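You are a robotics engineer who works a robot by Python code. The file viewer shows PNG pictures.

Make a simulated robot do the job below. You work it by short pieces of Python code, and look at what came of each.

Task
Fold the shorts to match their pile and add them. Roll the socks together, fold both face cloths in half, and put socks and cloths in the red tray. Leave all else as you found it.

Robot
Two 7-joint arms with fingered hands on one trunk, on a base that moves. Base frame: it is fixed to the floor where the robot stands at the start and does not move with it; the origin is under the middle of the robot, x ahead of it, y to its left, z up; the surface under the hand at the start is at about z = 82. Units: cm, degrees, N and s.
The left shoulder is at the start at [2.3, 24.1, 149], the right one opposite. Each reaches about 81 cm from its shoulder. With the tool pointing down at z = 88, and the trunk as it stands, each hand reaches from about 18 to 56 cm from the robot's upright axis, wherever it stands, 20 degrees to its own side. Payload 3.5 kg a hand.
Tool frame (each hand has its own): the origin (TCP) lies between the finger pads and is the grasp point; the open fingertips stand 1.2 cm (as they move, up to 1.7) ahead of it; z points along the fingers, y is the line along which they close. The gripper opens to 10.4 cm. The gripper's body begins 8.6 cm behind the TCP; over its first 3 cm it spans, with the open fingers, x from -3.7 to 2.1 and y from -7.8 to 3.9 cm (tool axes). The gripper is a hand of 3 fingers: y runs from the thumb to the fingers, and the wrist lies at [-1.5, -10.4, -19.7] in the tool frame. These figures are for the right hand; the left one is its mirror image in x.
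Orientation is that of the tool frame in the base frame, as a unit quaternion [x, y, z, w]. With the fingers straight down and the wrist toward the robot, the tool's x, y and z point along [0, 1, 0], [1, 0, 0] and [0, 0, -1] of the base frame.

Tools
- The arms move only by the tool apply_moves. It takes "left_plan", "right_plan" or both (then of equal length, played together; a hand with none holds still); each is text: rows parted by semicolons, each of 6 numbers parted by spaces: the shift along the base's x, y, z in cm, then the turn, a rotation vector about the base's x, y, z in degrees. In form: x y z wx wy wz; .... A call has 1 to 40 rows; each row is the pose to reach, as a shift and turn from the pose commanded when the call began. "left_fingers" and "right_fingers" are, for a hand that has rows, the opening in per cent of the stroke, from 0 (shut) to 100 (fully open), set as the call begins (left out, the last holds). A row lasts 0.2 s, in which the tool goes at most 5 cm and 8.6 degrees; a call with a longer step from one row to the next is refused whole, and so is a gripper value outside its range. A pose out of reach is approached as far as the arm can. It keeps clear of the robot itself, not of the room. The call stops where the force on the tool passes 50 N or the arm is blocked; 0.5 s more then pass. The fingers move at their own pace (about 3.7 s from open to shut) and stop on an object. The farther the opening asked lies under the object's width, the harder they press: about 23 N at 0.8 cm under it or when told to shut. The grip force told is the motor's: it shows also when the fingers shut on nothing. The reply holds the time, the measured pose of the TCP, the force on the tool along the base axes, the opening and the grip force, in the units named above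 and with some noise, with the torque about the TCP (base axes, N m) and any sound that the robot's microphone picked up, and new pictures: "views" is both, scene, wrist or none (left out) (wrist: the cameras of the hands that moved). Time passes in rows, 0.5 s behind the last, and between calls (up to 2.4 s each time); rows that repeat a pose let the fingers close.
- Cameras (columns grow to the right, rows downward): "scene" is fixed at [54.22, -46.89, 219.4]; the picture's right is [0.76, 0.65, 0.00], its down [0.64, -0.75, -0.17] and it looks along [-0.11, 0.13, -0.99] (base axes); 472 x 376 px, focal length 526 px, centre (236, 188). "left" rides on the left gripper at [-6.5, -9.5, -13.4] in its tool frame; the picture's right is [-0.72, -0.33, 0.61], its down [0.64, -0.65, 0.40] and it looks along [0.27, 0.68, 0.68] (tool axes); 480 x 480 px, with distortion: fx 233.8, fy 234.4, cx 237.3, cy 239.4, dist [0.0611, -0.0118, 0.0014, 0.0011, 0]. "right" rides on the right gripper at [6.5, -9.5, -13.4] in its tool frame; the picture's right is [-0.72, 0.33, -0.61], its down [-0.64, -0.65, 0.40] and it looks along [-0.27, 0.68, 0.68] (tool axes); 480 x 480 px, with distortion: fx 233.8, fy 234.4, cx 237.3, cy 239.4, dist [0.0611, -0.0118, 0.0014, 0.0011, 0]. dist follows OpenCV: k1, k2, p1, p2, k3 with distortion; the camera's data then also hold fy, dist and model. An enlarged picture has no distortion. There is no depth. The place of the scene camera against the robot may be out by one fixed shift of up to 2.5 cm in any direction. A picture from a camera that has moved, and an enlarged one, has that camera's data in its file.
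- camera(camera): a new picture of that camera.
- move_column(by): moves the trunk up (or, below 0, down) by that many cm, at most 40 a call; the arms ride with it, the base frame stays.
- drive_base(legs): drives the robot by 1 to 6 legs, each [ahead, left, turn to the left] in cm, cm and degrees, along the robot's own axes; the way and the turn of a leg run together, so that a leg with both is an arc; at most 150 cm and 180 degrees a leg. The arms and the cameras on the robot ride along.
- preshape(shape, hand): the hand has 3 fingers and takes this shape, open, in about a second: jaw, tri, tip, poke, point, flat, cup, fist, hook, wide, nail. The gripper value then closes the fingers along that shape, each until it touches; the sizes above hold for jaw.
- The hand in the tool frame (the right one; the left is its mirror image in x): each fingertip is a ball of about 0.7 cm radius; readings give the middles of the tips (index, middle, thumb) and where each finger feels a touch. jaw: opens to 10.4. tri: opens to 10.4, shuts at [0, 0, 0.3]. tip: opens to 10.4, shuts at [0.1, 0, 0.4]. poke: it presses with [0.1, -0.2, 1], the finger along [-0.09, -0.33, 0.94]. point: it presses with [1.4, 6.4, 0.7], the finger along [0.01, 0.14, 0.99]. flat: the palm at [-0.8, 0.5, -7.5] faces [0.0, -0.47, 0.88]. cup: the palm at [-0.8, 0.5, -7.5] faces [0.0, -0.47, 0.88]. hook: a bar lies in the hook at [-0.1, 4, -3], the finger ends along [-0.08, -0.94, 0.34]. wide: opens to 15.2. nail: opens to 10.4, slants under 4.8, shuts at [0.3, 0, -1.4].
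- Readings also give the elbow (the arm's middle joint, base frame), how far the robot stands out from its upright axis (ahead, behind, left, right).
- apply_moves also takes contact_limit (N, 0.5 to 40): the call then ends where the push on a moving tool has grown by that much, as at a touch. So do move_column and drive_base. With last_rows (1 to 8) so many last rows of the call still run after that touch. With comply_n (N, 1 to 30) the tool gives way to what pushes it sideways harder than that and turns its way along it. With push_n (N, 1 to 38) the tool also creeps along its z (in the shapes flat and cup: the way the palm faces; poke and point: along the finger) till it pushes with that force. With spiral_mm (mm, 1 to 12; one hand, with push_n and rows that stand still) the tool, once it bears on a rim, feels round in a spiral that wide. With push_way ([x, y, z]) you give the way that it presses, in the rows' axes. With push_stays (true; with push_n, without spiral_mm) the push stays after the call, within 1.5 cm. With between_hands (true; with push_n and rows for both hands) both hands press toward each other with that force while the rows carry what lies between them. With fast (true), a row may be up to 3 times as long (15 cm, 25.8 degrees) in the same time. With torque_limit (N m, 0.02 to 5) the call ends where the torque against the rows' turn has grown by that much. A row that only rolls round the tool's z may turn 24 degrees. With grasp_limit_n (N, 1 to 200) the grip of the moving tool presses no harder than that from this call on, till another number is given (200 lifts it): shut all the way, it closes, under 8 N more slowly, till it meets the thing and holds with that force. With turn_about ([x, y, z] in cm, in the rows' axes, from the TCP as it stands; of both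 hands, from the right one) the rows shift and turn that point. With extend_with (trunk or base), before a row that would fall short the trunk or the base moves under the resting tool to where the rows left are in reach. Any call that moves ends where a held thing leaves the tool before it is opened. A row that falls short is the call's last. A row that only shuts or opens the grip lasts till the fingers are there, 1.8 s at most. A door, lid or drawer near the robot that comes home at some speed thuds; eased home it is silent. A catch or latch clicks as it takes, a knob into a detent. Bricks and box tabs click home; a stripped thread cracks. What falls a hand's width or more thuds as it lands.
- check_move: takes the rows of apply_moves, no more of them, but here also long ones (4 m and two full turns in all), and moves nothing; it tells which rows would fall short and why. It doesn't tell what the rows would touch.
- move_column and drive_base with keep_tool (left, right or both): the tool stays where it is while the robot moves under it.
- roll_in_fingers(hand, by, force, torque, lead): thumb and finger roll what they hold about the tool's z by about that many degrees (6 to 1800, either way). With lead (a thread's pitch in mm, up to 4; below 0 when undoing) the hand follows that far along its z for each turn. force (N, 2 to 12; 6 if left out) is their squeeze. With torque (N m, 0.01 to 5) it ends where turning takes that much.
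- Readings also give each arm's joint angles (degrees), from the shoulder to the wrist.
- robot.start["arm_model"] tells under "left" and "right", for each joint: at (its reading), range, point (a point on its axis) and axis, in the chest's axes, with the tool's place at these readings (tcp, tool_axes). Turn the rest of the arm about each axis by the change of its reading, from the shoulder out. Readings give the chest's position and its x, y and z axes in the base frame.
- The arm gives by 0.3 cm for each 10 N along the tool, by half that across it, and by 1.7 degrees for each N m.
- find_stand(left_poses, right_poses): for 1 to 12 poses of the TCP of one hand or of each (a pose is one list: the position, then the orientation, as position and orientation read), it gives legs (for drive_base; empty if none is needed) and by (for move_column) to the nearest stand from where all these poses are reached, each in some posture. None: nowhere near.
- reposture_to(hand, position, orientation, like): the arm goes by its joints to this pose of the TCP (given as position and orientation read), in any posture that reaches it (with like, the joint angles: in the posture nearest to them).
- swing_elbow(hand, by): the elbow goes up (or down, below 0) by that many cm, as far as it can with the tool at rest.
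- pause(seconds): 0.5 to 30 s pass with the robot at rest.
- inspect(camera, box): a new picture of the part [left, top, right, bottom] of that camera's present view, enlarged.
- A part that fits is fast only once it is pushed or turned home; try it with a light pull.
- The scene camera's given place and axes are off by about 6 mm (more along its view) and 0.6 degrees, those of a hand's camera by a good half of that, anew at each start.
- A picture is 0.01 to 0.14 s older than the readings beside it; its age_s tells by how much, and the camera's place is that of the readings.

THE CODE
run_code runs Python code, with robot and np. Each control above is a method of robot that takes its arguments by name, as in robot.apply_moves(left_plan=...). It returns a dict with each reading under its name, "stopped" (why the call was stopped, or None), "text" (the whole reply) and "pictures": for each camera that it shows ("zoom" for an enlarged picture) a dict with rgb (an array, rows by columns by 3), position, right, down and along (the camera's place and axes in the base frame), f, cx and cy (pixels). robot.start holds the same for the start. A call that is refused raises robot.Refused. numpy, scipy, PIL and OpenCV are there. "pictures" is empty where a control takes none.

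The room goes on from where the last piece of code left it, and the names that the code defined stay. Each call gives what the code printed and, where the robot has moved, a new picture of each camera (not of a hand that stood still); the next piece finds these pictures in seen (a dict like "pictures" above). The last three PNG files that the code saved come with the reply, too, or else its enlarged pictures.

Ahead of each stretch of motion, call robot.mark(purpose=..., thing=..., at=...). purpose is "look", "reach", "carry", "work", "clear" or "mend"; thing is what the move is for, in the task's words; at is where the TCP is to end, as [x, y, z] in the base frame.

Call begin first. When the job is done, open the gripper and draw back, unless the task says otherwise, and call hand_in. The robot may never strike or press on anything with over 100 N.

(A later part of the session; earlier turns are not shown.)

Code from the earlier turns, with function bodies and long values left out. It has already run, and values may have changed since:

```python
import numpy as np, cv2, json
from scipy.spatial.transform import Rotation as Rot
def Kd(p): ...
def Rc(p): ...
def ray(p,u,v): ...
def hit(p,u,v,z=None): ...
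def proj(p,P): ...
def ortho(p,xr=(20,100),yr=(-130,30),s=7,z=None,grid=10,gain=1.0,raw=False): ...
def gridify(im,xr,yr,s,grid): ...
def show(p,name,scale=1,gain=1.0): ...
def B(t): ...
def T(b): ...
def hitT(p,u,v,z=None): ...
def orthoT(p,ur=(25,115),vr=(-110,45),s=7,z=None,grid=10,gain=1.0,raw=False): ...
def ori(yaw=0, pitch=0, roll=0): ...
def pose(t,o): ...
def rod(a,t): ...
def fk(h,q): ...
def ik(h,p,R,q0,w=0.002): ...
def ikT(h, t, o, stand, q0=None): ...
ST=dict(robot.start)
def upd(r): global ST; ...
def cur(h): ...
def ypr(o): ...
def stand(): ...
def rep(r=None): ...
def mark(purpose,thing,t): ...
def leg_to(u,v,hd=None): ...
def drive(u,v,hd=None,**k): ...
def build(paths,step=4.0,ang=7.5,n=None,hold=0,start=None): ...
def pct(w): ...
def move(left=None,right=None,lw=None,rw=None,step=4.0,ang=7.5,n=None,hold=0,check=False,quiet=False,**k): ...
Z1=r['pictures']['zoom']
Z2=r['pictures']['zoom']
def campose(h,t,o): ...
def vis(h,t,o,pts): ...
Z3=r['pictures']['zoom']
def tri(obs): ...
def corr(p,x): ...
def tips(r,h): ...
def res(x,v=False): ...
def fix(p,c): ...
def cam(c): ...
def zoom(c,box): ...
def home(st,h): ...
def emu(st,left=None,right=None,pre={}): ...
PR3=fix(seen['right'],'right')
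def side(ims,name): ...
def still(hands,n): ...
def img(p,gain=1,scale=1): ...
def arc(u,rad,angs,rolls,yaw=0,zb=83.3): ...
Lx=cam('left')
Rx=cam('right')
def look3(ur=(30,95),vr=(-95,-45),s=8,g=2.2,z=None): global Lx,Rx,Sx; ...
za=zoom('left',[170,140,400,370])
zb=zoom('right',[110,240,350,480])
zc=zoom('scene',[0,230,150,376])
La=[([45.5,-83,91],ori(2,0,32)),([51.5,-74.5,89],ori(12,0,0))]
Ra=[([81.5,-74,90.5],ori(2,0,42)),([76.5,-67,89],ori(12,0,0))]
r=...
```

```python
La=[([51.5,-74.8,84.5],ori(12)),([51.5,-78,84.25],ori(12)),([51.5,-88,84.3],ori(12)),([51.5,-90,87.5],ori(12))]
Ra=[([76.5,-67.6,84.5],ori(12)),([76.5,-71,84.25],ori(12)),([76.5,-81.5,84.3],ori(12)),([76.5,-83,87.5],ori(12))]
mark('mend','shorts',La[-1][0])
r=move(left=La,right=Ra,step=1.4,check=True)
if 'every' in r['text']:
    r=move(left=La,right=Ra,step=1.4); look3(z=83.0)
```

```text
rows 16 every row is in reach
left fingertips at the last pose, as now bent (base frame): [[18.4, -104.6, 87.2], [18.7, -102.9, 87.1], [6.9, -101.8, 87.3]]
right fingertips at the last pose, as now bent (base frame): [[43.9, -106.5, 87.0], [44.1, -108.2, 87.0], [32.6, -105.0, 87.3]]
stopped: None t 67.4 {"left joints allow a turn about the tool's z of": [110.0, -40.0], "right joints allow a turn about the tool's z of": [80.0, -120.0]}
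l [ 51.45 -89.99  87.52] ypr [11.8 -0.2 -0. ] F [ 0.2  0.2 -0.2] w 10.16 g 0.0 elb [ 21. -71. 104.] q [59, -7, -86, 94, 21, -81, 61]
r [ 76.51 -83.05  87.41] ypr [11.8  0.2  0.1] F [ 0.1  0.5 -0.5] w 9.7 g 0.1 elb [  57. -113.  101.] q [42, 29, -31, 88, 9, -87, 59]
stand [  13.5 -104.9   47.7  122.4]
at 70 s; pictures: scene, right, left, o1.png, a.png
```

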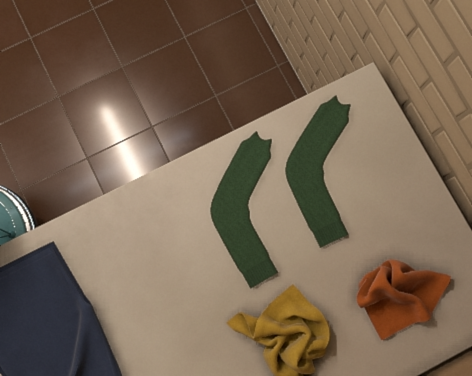

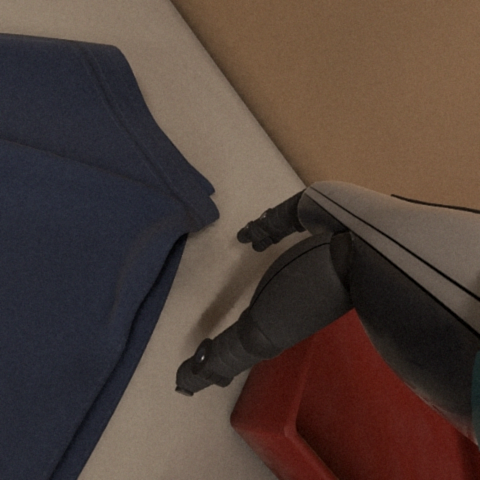

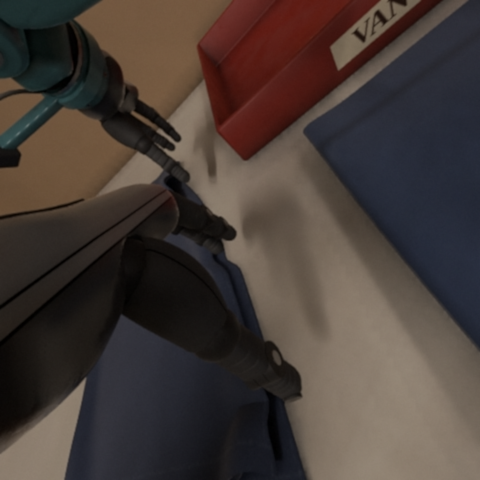

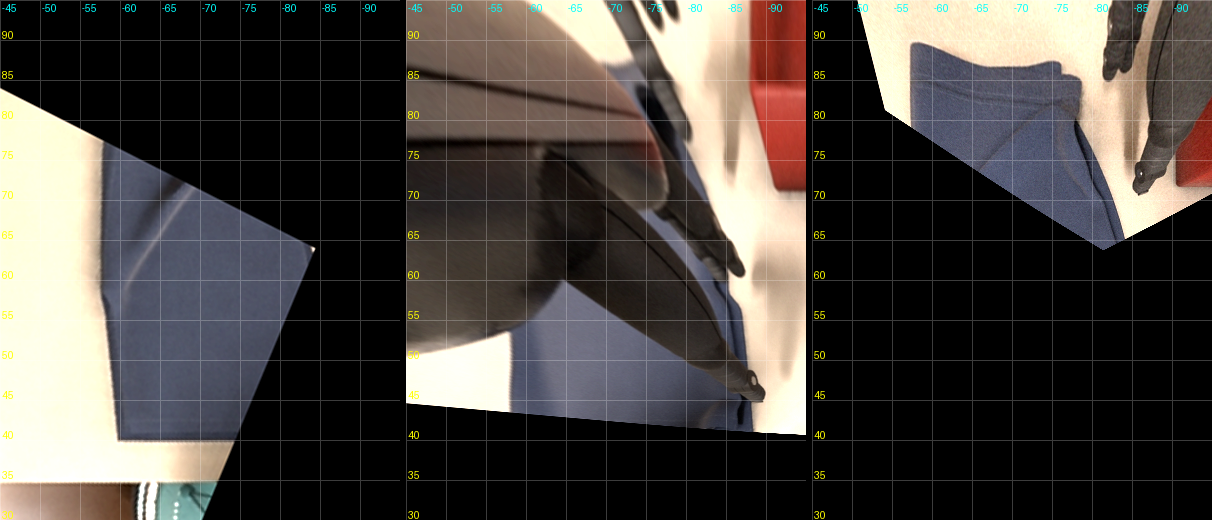

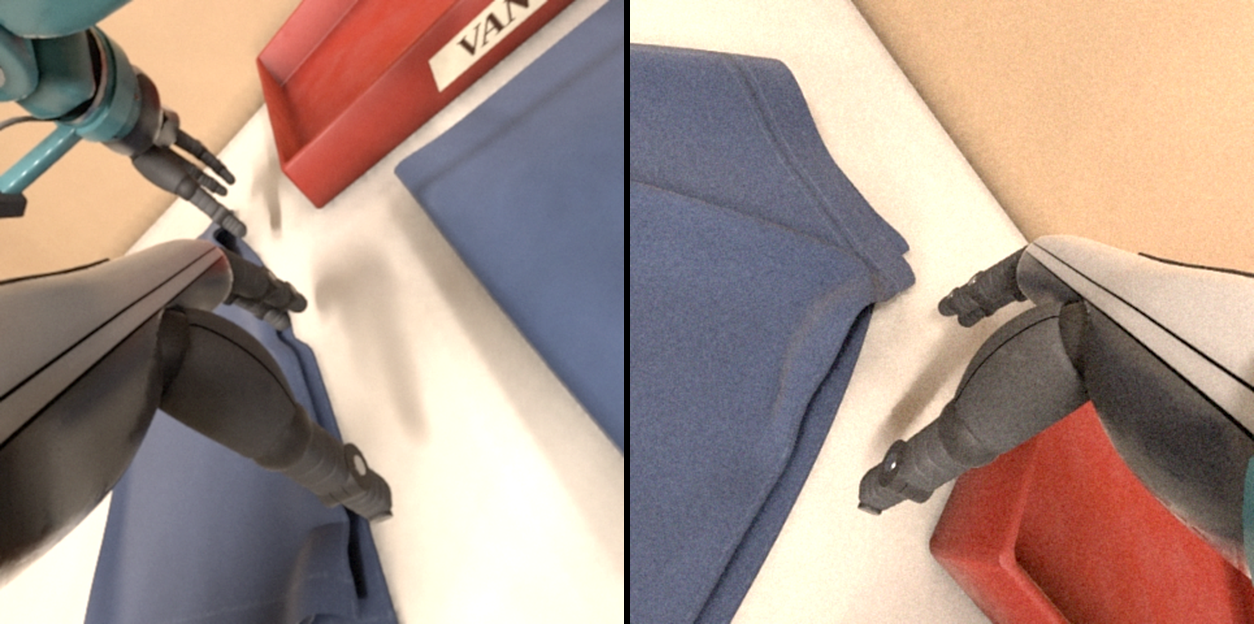

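```python
def rel(x,y,z,st=None):
    st=st or stand(); return Rot.from_euler('z',st[2],degrees=True).apply([x,y,0])+[st[0],st[1],z]
cz=stand()[3]
for su in (6,9):
    st=(su,-71,0,cz)
    print(emu(st,left=[home(st,'left'),([60,-59.5,83.5],ori()),([60,-59.5,118],ori())],right=[home(st,'right'),([60,-82,83.5],ori()),([60,-82,118],ori())]))
    st=(su,-112,0,cz)
    print(emu(st,left=[home(st,'left'),([67,-101,116],ori()),([42,-101,88],ori(0,20))],right=[home(st,'right'),([67,-123,116],ori()),([42,-123,88],ori(0,20))]))
hd=stand()[2]
La=[([49,-86,95],ori(20)),(rel(41,13,101),ori(hd))]; Ra=[([71,-83,95],ori(20)),(rel(41,-13,101),ori(hd))]
r=move(left=La,right=Ra,check=True)
```

```text
every row is in reach
every row is in reach
every row is in reach
left hand would fall short: row 3 (row 3: joint 4 at its end (1 is at the shoulder); short by 8.2 cm and 5.0 degrees; the last pose is in reach with the trunk moved by 5.0 cm)
right hand would fall short: row 3 (row 3: the arm would meet the robot's body; short by 4.0 cm and 2.0 degrees; the last pose is in reach with the trunk moved by 5.0 cm)
rows 10 every row is in reach
left fingertips at the last pose, as now bent (base frame): [[9.2, -70.9, 100.7], [8.5, -69.4, 100.6], [-1.7, -75.4, 100.8]]
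right fingertips at the last pose, as now bent (base frame): [[19.2, -93.5, 100.6], [20.4, -94.8, 100.6], [9.2, -98.9, 100.9]]
at 74 s; pictures: scene
```

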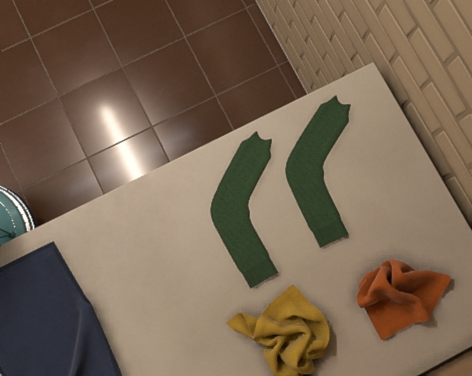

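```python
mark('reach','shorts',[46,-58,101])
r=move(left=La,right=Ra,lw=7,rw=7,quiet=True)
r=drive(5,-71,0)
look3(z=83.0)
```

```text
leg [6.1, 35.45, -47.7]
stopped: None t 81.1 {}
l [ 45.34 -56.44 101.01] ypr [1.4 0.3 0.1] F [-0.1  0.2  0. ] w 6.96 g 0.1 elb [ 33. -28. 115.] q [77, 42, -74, 139, 44, -102, 86]
r [ 45.97 -82.42 100.98] ypr [ 1.4 -0.3 -0.1] F [0.3 0.  0.2] w 7.13 g 0.1 elb [  34. -108.  107.] q [57, 32, -53, 138, 34, -115, 70]
stand [  4.9 -70.6   1.3 122.5]
at 81 s; pictures: scene, right, left, o1.png, a.png
```

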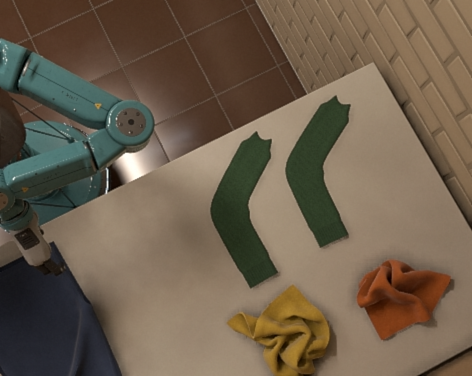

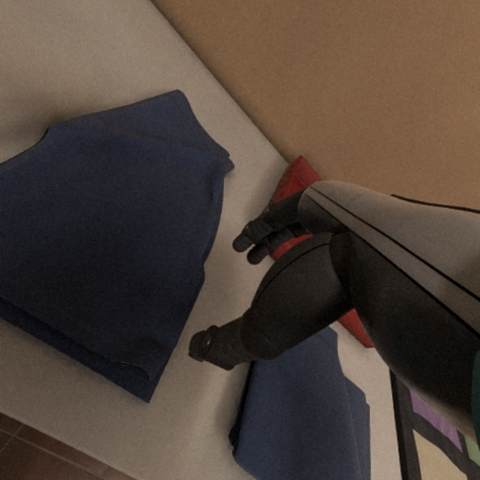

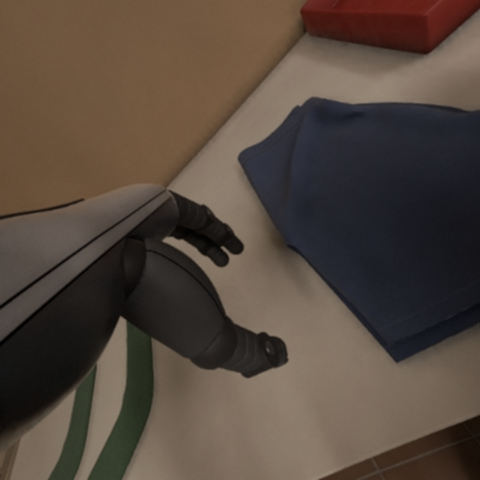

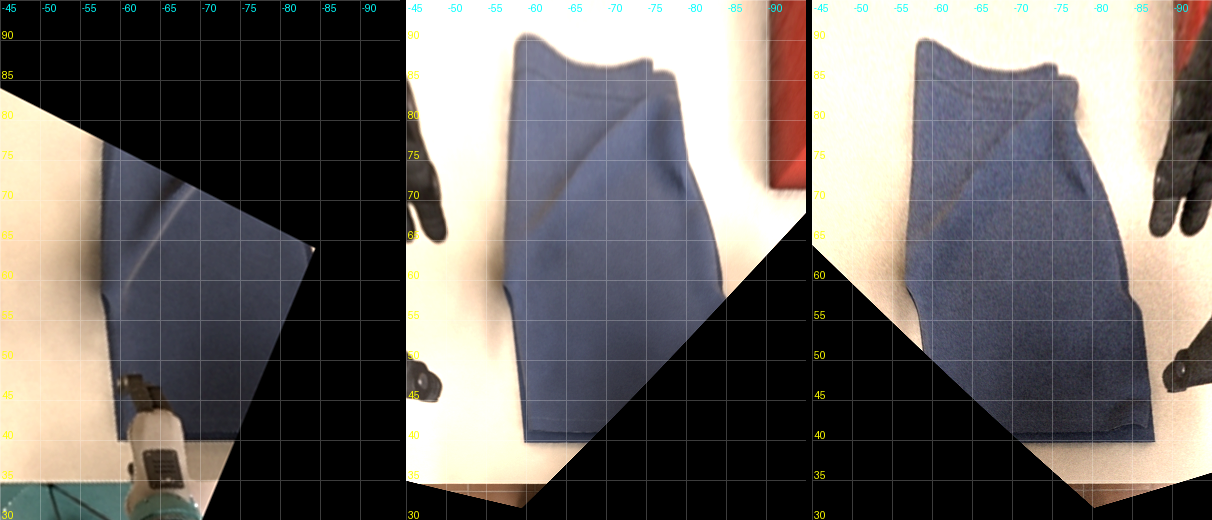

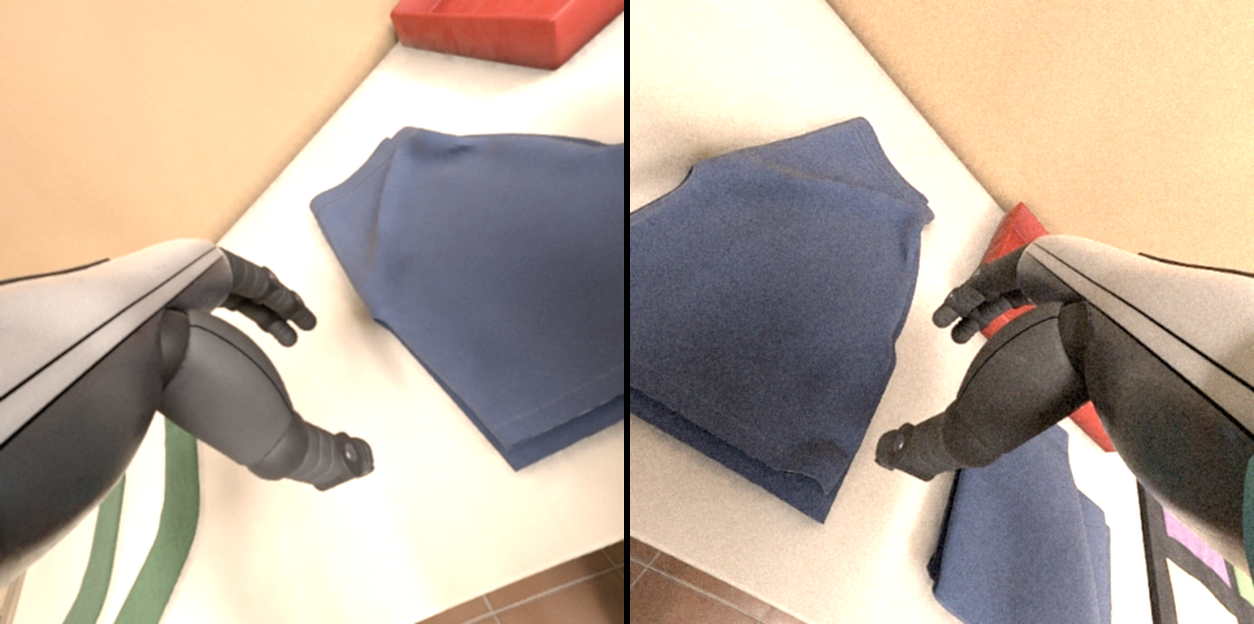

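```python
La=[([57,-60,90],ori(0)),([60,-60.6,85.0],ori(0))]; Ra=[([57,-81.2,90],ori(0)),([60,-81,85.0],ori(0))]
mark('reach','shorts',[60,-60.6,83.7])
r=move(left=La,right=Ra,step=3,lw=6.2,rw=6.2)
r=upd(robot.apply_moves(**still(['left','right'],6),push_n=8.5)); rep(r)
side([img(zoom('left',[170,200,370,400]),2.4),img(zoom('right',[120,200,320,400]),2.4)],'a.png')
```

```text
stopped: None t 83.1 {"left joints allow a turn about the tool's z of": [110.0, -90.0], "right joints allow a turn about the tool's z of": [100.0, -120.0]}
l [ 60.03 -60.61  85.01] ypr [-0.1  0.2  0.1] F [-0.5  0.2  0.6] w 6.17 g 0.0 elb [ 35. -35. 109.] q [67, 26, -83, 91, 28, -70, 72]
r [ 59.9  -81.01  84.96] ypr [ 0.  -0.1 -0.2] F [ 0.2 -0.  -0.2] w 6.27 g 0.1 elb [  33. -105.  104.] q [53, 26, -64, 94, 20, -77, 61]
stand [  4.9 -70.5   1.3 122.5]
stopped: None t 84.6 {'left_mean force': [0.24, 0.34, 2.15], 'right_mean force': [0.32, -0.32, 2.2], "left joints allow a turn about the tool's z of": [50.0, -90.0], "right joints allow a turn about the tool's z of": [100.0, -110.0]}
l [ 60.05 -60.6   83.57] ypr [0.  0.5 0.1] F [-0.1  1.2  7.6] w 6.2 g 0.0 elb [ 35. -36. 108.] q [66, 25, -84, 89, 26, -68, 72]
r [ 60.02 -81.03  83.46] ypr [-0.1  0.1 -0.1] F [ 0.1 -0.5  9.3] w 6.24 g 0.1 elb [  33. -105.  103.] q [52, 25, -64, 92, 19, -74, 61]
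stand [  4.9 -70.5   1.3 122.5]
at 85 s; pictures: scene, right, left, a.png
```

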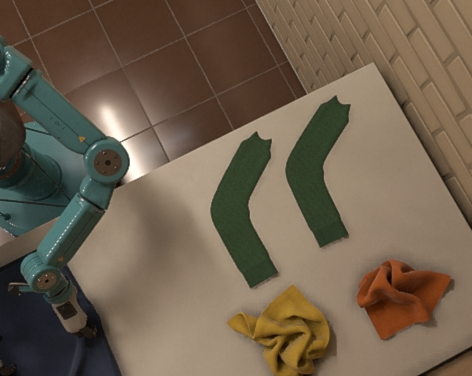

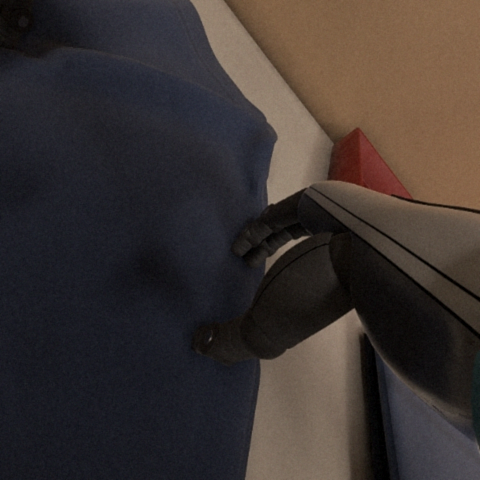

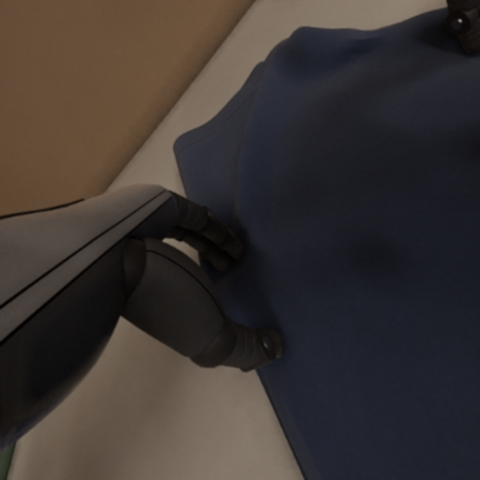

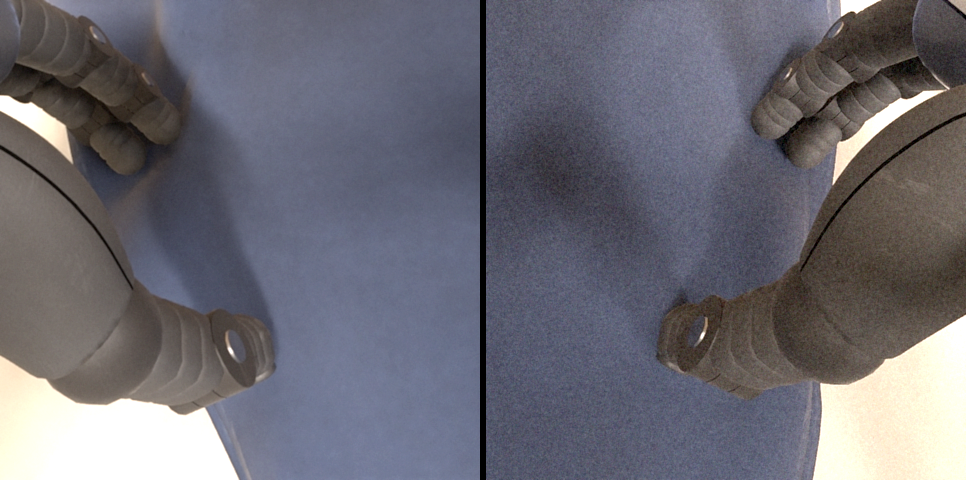

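```python
mark('work','shorts',[60,-60.6,92])
r=upd(robot.apply_moves(**still(['left','right'],5),push_n=8.5,left_fingers=0,right_fingers=0)); rep(r); print(ST['left_fingertips'],ST['right_fingertips'])
r=move(left=[([60,-60.6,92],ori(0))],right=[([60,-81,92],ori(0))],step=1.5); print(ST['left_fingertips'],ST['right_fingertips'])
look3(z=83)
```

```text
stopped: None t 89.1 {'left_mean force': [0.18, 0.35, 8.02], 'right_mean force': [0.96, -0.33, 7.99], "left joints allow a turn about the tool's z of": [50.0, -90.0], "right joints allow a turn about the tool's z of": [100.0, -110.0]}
l [ 60.07 -60.65  83.6 ] ypr [-0.1  0.5 -0.1] F [-0.5  0.9  8.8] w 0.0 g 23.3 elb [ 35. -36. 108.] q [66, 25, -83, 90, 26, -68, 72]
r [ 60.06 -80.97  83.58] ypr [-0.1  0.3 -0.1] F [1.4 0.5 7.8] w 0.0 g 22.8 elb [  33. -105.  103.] q [52, 25, -64, 92, 18, -74, 61]
stand [  4.9 -70.5   1.3 122.5]
[[-0.57, 0.28, 0.37], [1.26, 0.41, 0.23], [-0.03, -1.43, 0.28]] [[0.61, 0.2, 0.38], [-0.83, 0.23, 0.33], [-0.07, -1.71, 0.33]]
stopped: None t 91.3 {"left joints allow a turn about the tool's z of": [120.0, -100.0], "right joints allow a turn about the tool's z of": [50.0, -130.0]}
l [ 59.92 -60.57  91.44] ypr [ 0.3 -0.5  0.1] F [ 0.4 -0.5 -1. ] w 0.0 g 23.3 elb [ 36. -35. 111.] q [73, 28, -80, 98, 35, -78, 70]
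r [ 59.92 -81.05  91.49] ypr [ 0.3 -0.4  0.3] F [ 0.4  0.3 -1.4] w 0.0 g 23.3 elb [  34. -105.  106.] q [57, 26, -59, 101, 26, -86, 58]
stand [  4.9 -70.5   1.3 122.4]
[[-0.65, 0.29, 0.37], [0.97, 0.47, 0.4], [-0.03, -1.43, 0.28]] [[0.61, 0.2, 0.38], [-0.83, 0.23, 0.33], [-0.07, -1.71, 0.33]]
at 91 s; pictures: scene, right, left, o1.png, a.png
```

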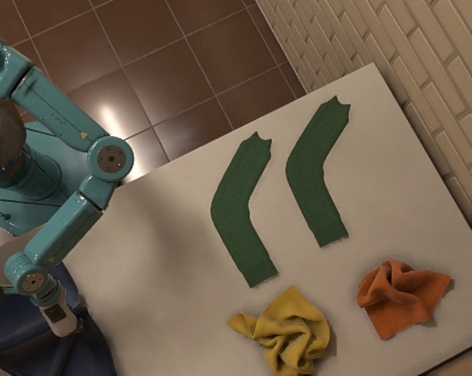

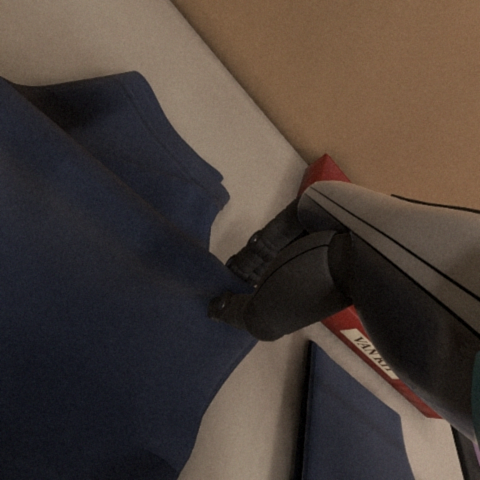

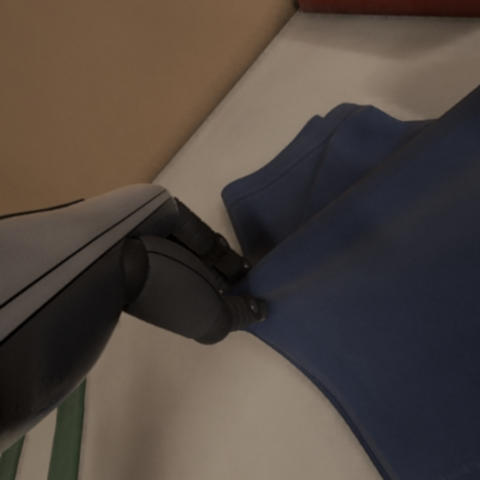

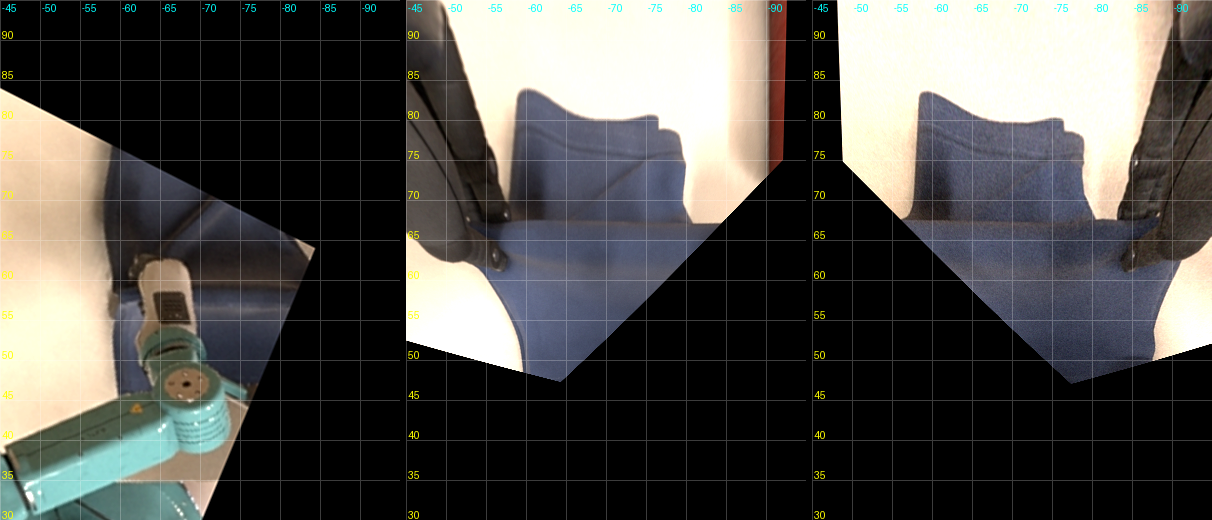

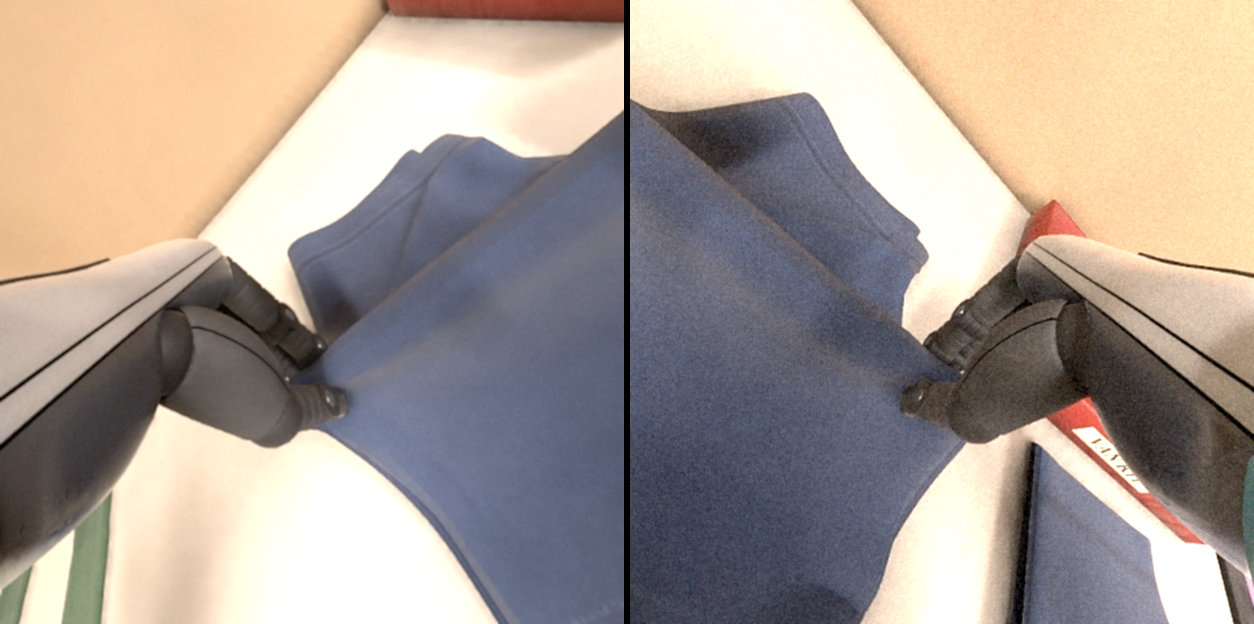

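```python
f=lambda p: fix(p,'right')
print('far-left',tri([(f(Z1),89/2,235/2),(f(Z3),104/2,230/2),(PR3,131,222)]))
print('far-right',tri([(f(Z3),482/2,175/2),(PR3,216,214)]))
print('near-right',tri([(f(Z1),618/2,650/2),(f(Z3),841/2,493/2)]))
print('near-left',tri([(f(Z1),270/2,832/2),(f(Z3),524/2,727/2)]))
print('tray rim near-left',tri([(f(Z2),213/2,630/2),(PR3,66,181)]),'near-right',tri([(f(Z3),624/2,38/2),(PR3,255,181)]),'far-right',tri([(f(Z2),595/2,283/2),(PR3,206,73)]))
print('tray base near-left',tri([(f(Z2),163/2,684/2),(PR3,58,201)]),'floor far-right',tri([(f(Z2),556/2,326/2),(PR3,197,95)]))
orthoT(f(Z3),ur=(30,80),vr=(-140,-90),s=14,z=85.3,gain=1.8,grid=5).save('o1.png')
mark('carry','shorts',[60,-101.8,114])
r=move(left=[([60,-60.6,114],ori(0))],right=[([60,-81,114],ori(0))],step=2.5,quiet=True)
r=drive(4.9,-111.6,0.5)
```

```text
far-left (array([ 66.78, -98.8 ,  84.04]), [0.26, 0.13, 0.32])
far-right (array([  66.41, -117.35,   84.88]), [0.0, 0.0])
near-right (array([  40.21, -124.88,   86.03]), [0.02, 0.02])
near-left (array([ 40.05, -98.57,  86.55]), [0.07, 0.07])
tray rim near-left (array([ 72.24, -90.93,  87.98]), [0.05, 0.05]) near-right (array([  74.34, -134.92,   86.28]), [0.03, 0.03]) far-right (array([ 106.74, -131.05,   88.94]), [0.22, 0.22])
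tray base near-left (array([ 71.83, -90.37,  83.21]), [0.16, 0.16]) floor far-right (array([ 111.67, -136.6 ,   79.29]), [0.39, 0.39])
leg [-0.64, -41.05, -0.8]
stopped: None t 97.2 {}
l [  60.03 -102.36  113.99] ypr [-0.4 -0.   0. ] F [ 0.1 -0.5 -1.2] w 0.0 g 23.3 elb [ 39. -77. 122.] q [95, 25, -66, 98, 56, -98, 62]
r [  59.83 -122.73  113.93] ypr [-0.7  0.1 -0.1] F [ 1.   1.  -1.8] w 0.0 g 23.2 elb [  40. -146.  119.] q [87, 24, -55, 100, 49, -106, 58]
stand [   4.5 -111.9    0.7  122.5]
at 98 s; pictures: scene, right, left, o1.png
```

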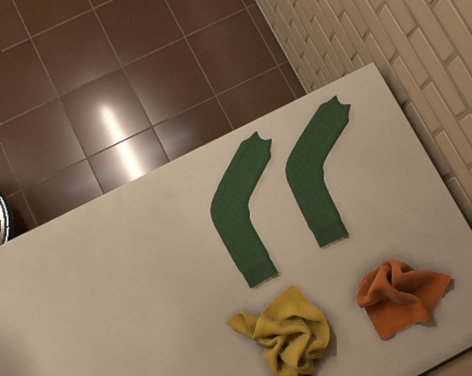

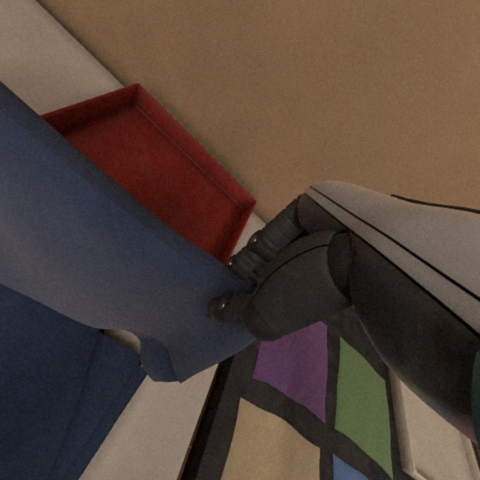

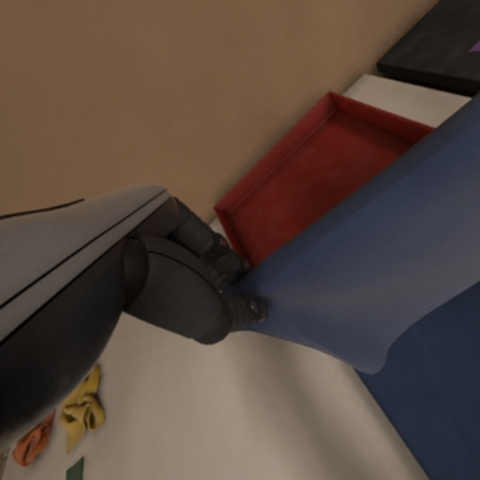

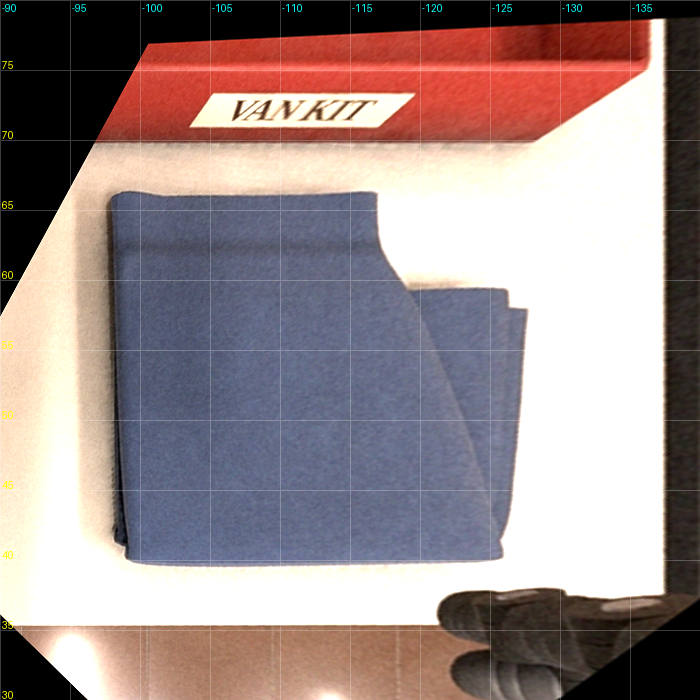

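```python
Lx=cam('left');Rx=cam('right')
def onsphere(p,u,v,c,R):
    d=ray(p,u,v);o=np.array(p['position'])-B(c);b=d@o;t=-b+np.sqrt(b*b-o@o+R*R);return T(p['position']+t*d).round(1)
for R in(16.5,18,19.5): print(onsphere(Lx,378,374,cur('left')[0],R),onsphere(Rx,155,381,cur('right')[0],R+.5),onsphere(Rx,178,381,cur('right')[0],R+.5))
side([img(zoom('left',[240,240,480,440]),2.4),img(zoom('right',[20,240,260,440]),2.4)],'a.png')
def both(seq,vl,vr):
    return [([u,vl,z],ori(0,p)) for u,z,p in seq],[([u,vr,z],ori(0,p)) for u,z,p in seq]
La,Ra=both([(67,112.5,3),(66.5,110,5),(60,103.5,10),(51,95,18),(42.5,88.3,27)],-101.8,-122.2)
r=move(left=La,right=Ra,step=2.0,check=True)
```

```text
[  53.7 -103.9   98.8] [  55.2 -126.7   98.1] [  56.2 -129.    98.5]
[  53.9 -103.6   97.1] [  55.4 -127.3   96.5] [  56.5 -129.6   97.1]
[  54.1 -103.3   95.4] [  55.7 -127.8   95. ] [  56.7 -130.2   95.7]
rows 22 every row is in reach
left fingertips at the last pose, as now bent (base frame): [[0.0, -111.1, 88.1], [0.8, -109.5, 88.1], [-1.2, -109.8, 87.3]]
right fingertips at the last pose, as now bent (base frame): [[-7.4, -128.7, 88.0], [-7.9, -130.1, 88.1], [-9.2, -128.6, 87.3]]
at 98 s; pictures: scene, a.png
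```

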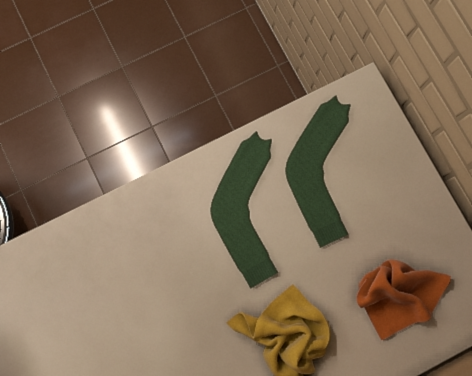

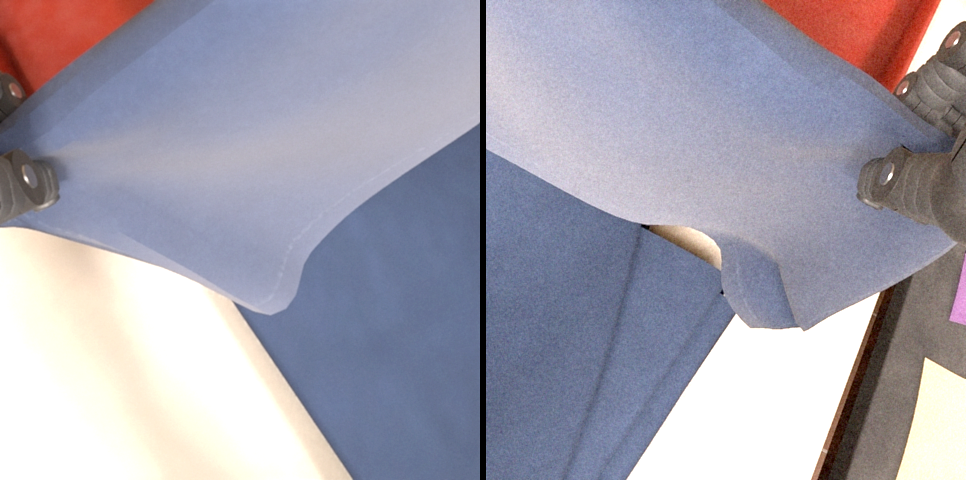

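```python
La,Ra=both([(62.5,112.5,18),(62.8,108,30)],-101.8,-122.2)
mark('carry','shorts',[42.5,-101.8,88.3])
r=move(left=La,right=Ra,step=2.0,ang=5)
Lx=cam('left');Rx=cam('right'); side([img(Lx,2.2,1.3),img(Rx,2.2,1.3)],'a.png')
```

```text
stopped: None t 100.2 {"left joints allow a turn about the tool's z of": [230.0, -40.0], "right joints allow a turn about the tool's z of": [40.0, -240.0]}
l [  62.77 -101.76  108.03] ypr [ 0.  30.1 -0.1] F [ 0.4  1.6 -1.2] w 0.0 g 23.0 elb [ 37. -73. 116.] q [82, 33, -78, 116, 15, -85, 78]
r [  62.84 -122.22  107.98] ypr [ 0.  30.1 -0.1] F [ 2.2  1.3 -1.5] w 0.0 g 22.6 elb [  36. -150.  112.] q [72, 32, -67, 118, 10, -88, 70]
stand [   4.5 -112.     0.7  122.5]
at 101 s; pictures: scene, right, left, a.png
```

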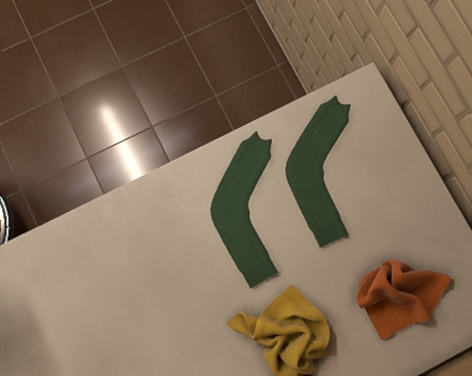

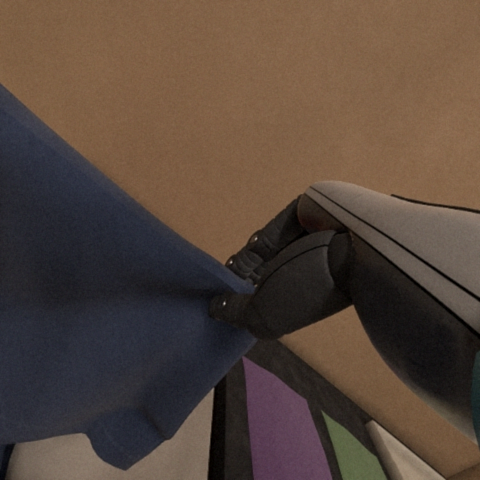

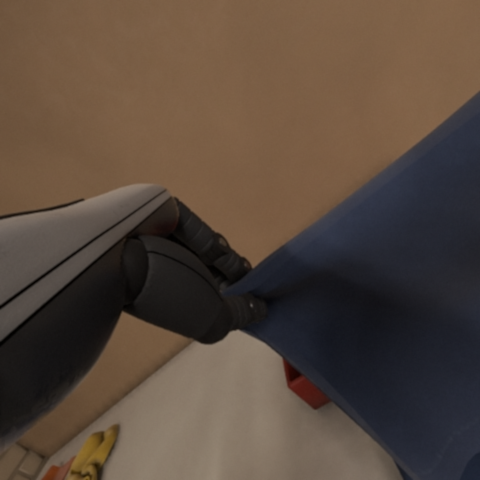

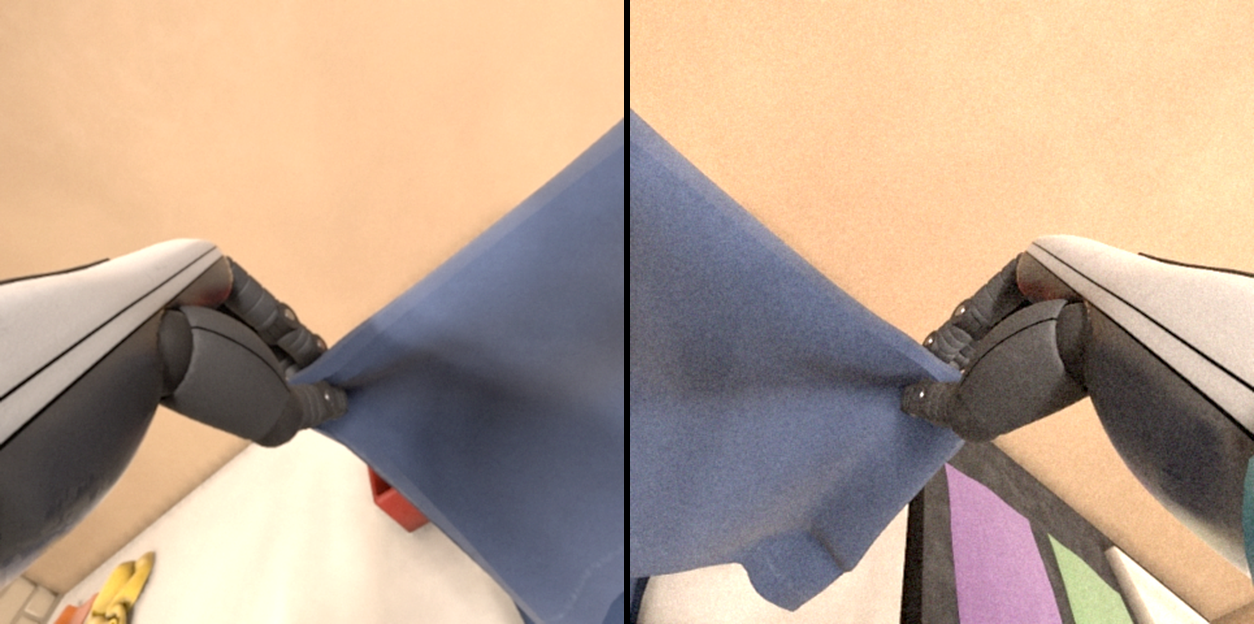

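```python
for R in(16.5,18,19.5): print(onsphere(Lx,412,478,cur('left')[0],R),onsphere(Rx,126,470,cur('right')[0],R+.5),onsphere(Rx,170,439,cur('right')[0],R+.5),onsphere(Rx,85,433,cur('right')[0],R),onsphere(Rx,10,444,cur('right')[0],R+1))
```

```text
[  57.9 -101.9   92.3] [  59.6 -126.4   91.8] [  62.4 -129.3   92.5] [  60.6 -122.2   91.6] [  58.6 -118.2   91.5]
[  58.6 -101.4   90.5] [  60.4 -127.1   90.3] [  63.2 -130.1   91.2] [  61.5 -122.6   90. ] [  59.4 -118.3   89.7]
[  59.4 -100.9   88.8] [  61.1 -127.8   88.8] [  64.1 -130.8   90. ] [  62.3 -123.    88.5] [  60.2 -118.5   88. ]
at 101 s; pictures: none, as the robot has not moved
```

```python
La,Ra=both([(62,104,30),(57,102.6,30),(51,99.3,30),(46,94.3,29),(42.6,88.8,27)],-101.8,-122.2)
r=move(left=La,right=Ra,step=1.8,check=True)
if 'every' in r['text']:
    r=move(left=La,right=Ra,step=1.8)
    Lx=cam('left');Rx=cam('right'); side([img(Lx,2.2,1.3),img(Rx,2.2,1.3)],'a.png')
```

```text
rows 17 every row is in reach
left fingertips at the last pose, as now bent (base frame): [[0.1, -111.1, 88.5], [0.9, -109.6, 88.6], [-1.1, -109.9, 87.8]]
right fingertips at the last pose, as now bent (base frame): [[-7.3, -128.7, 88.6], [-7.7, -130.1, 88.6], [-9.1, -128.6, 87.8]]
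stopped: None t 104.9 {"left joints allow a turn about the tool's z of": [110.0, -10.0], "right joints allow a turn about the tool's z of": [10.0, -120.0]}
l [  42.58 -101.82   88.83] ypr [-0.  27.1  0.3] F [ 0.3  1.6 -0.3] w 0.0 g 23.1 elb [ 30. -73. 104.] q [54, 34, -104, 135, -25, -103, 96]
r [  42.52 -122.13   88.8 ] ypr [-0.4 26.9  0.4] F [ 2.1  0.4 -0.2] w 0.0 g 23.2 elb [  27. -152.  102.] q [44, 37, -94, 136, -30, -100, 90]
stand [   4.5 -112.     0.7  122.5]
at 105 s; pictures: scene, right, left, a.png
```

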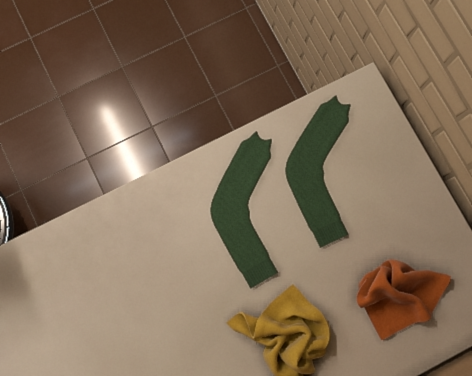

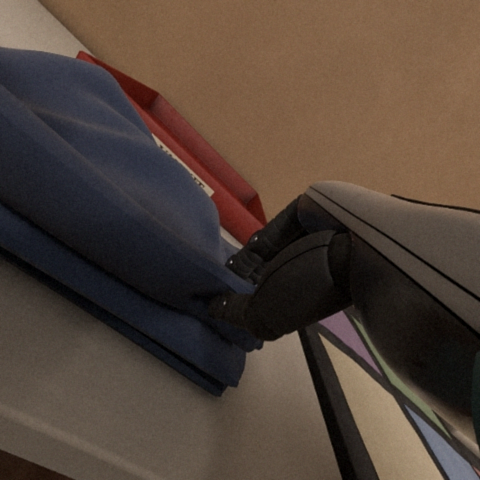

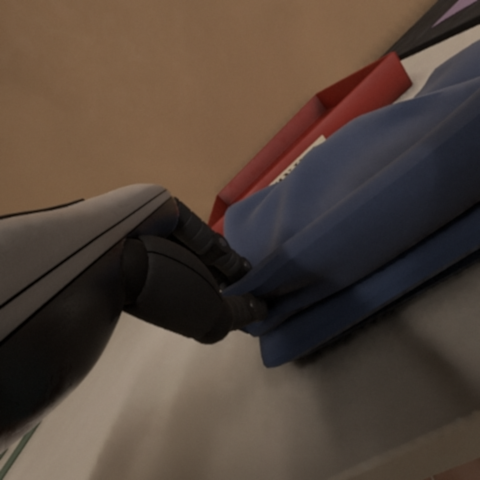

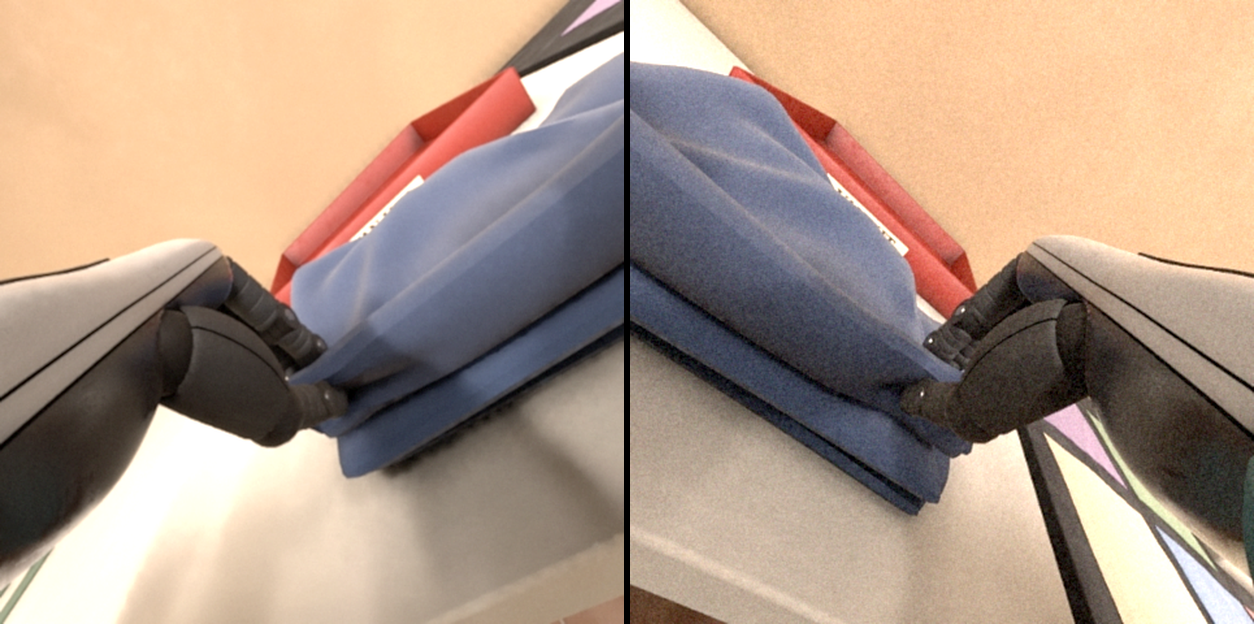

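```python
za=zoom('left',[190,60,480,350]); img(za,2.6,2).save('a.png')
zb=zoom('right',[0,40,300,340]); img(zb,2.8,2).save('b.png')
print(T(Lx['position']),T(Rx['position']))
```

```text
[  28.08672653 -108.18815013   96.46518276] [  28.12036748 -115.82323274   96.50528231]
at 105 s; pictures: a.png, b.png
```

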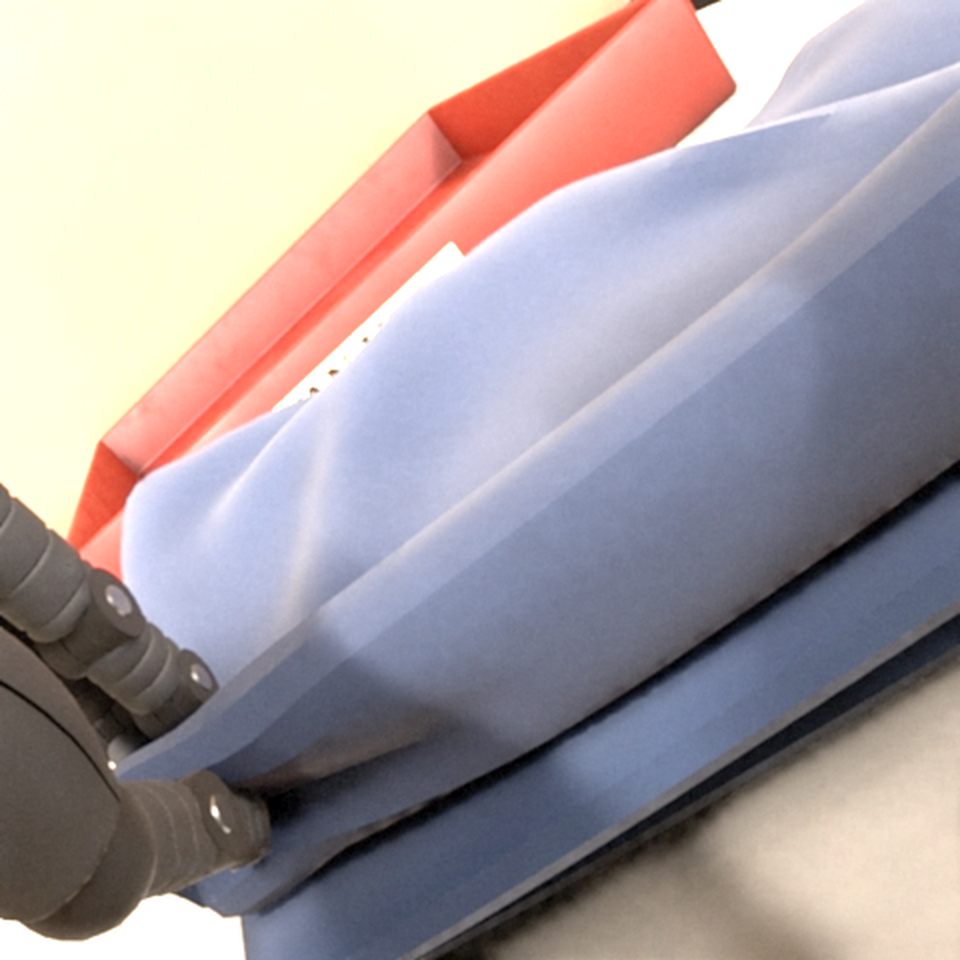

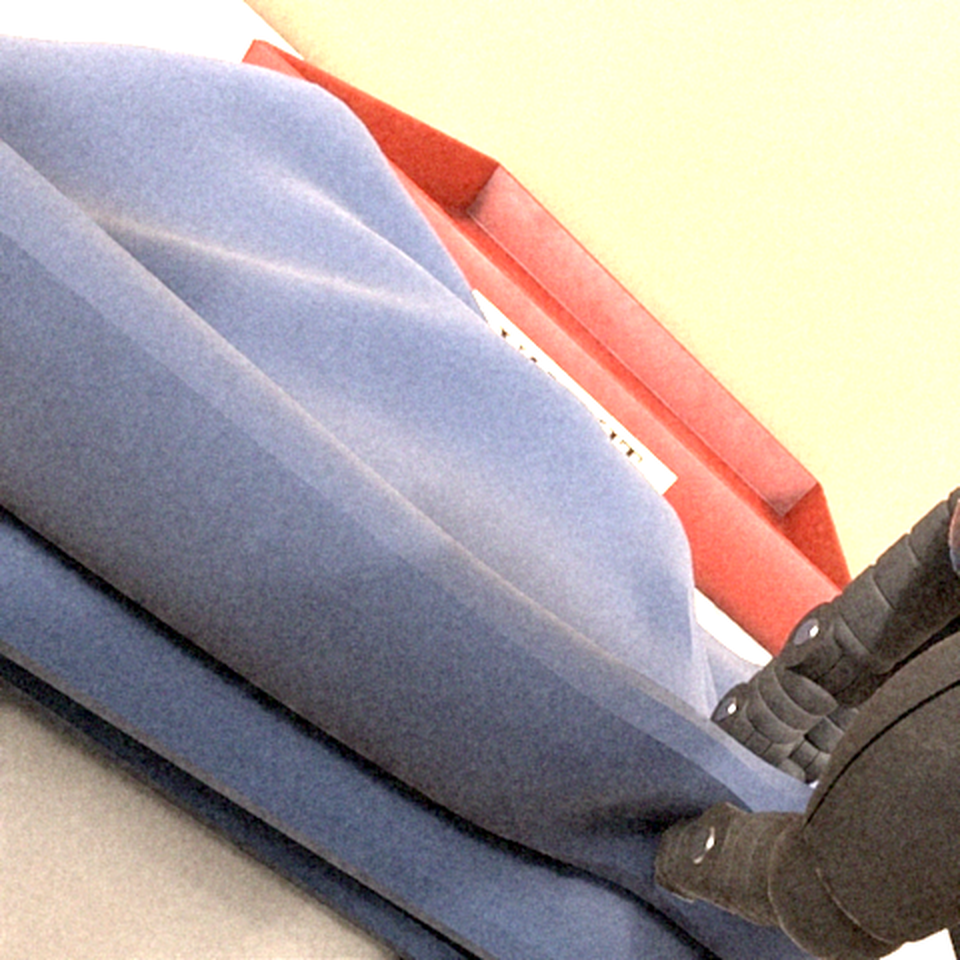

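```python
for a,b in[((300,412),(485,320)),((135,490),(340,95)),((555,190),(680,515)),((215,525),(290,183)),((290,620),(115,225))]:
    print(tri([(za,a[0]/2,a[1]/2),(zb,b[0]/2,b[1]/2)]))
print(tri([(Lx,398,51),(Rx,262,222)]))
```

```text
(array([  63.02, -107.88,   87.52]), [0.08, 0.08])
(array([  58.72, -101.22,   90.92]), [0.1, 0.1])
(array([  57.75, -118.86,   88.45]), [0.03, 0.03])
(array([  54.7 , -103.23,   88.72]), [0.04, 0.04])
(array([  47.56, -104.16,   87.35]), [0.0, 0.0])
(array([  57.94, -125.09,   90.63]), [0.23, 0.23])
at 105 s; pictures: none, as the robot has not moved
```

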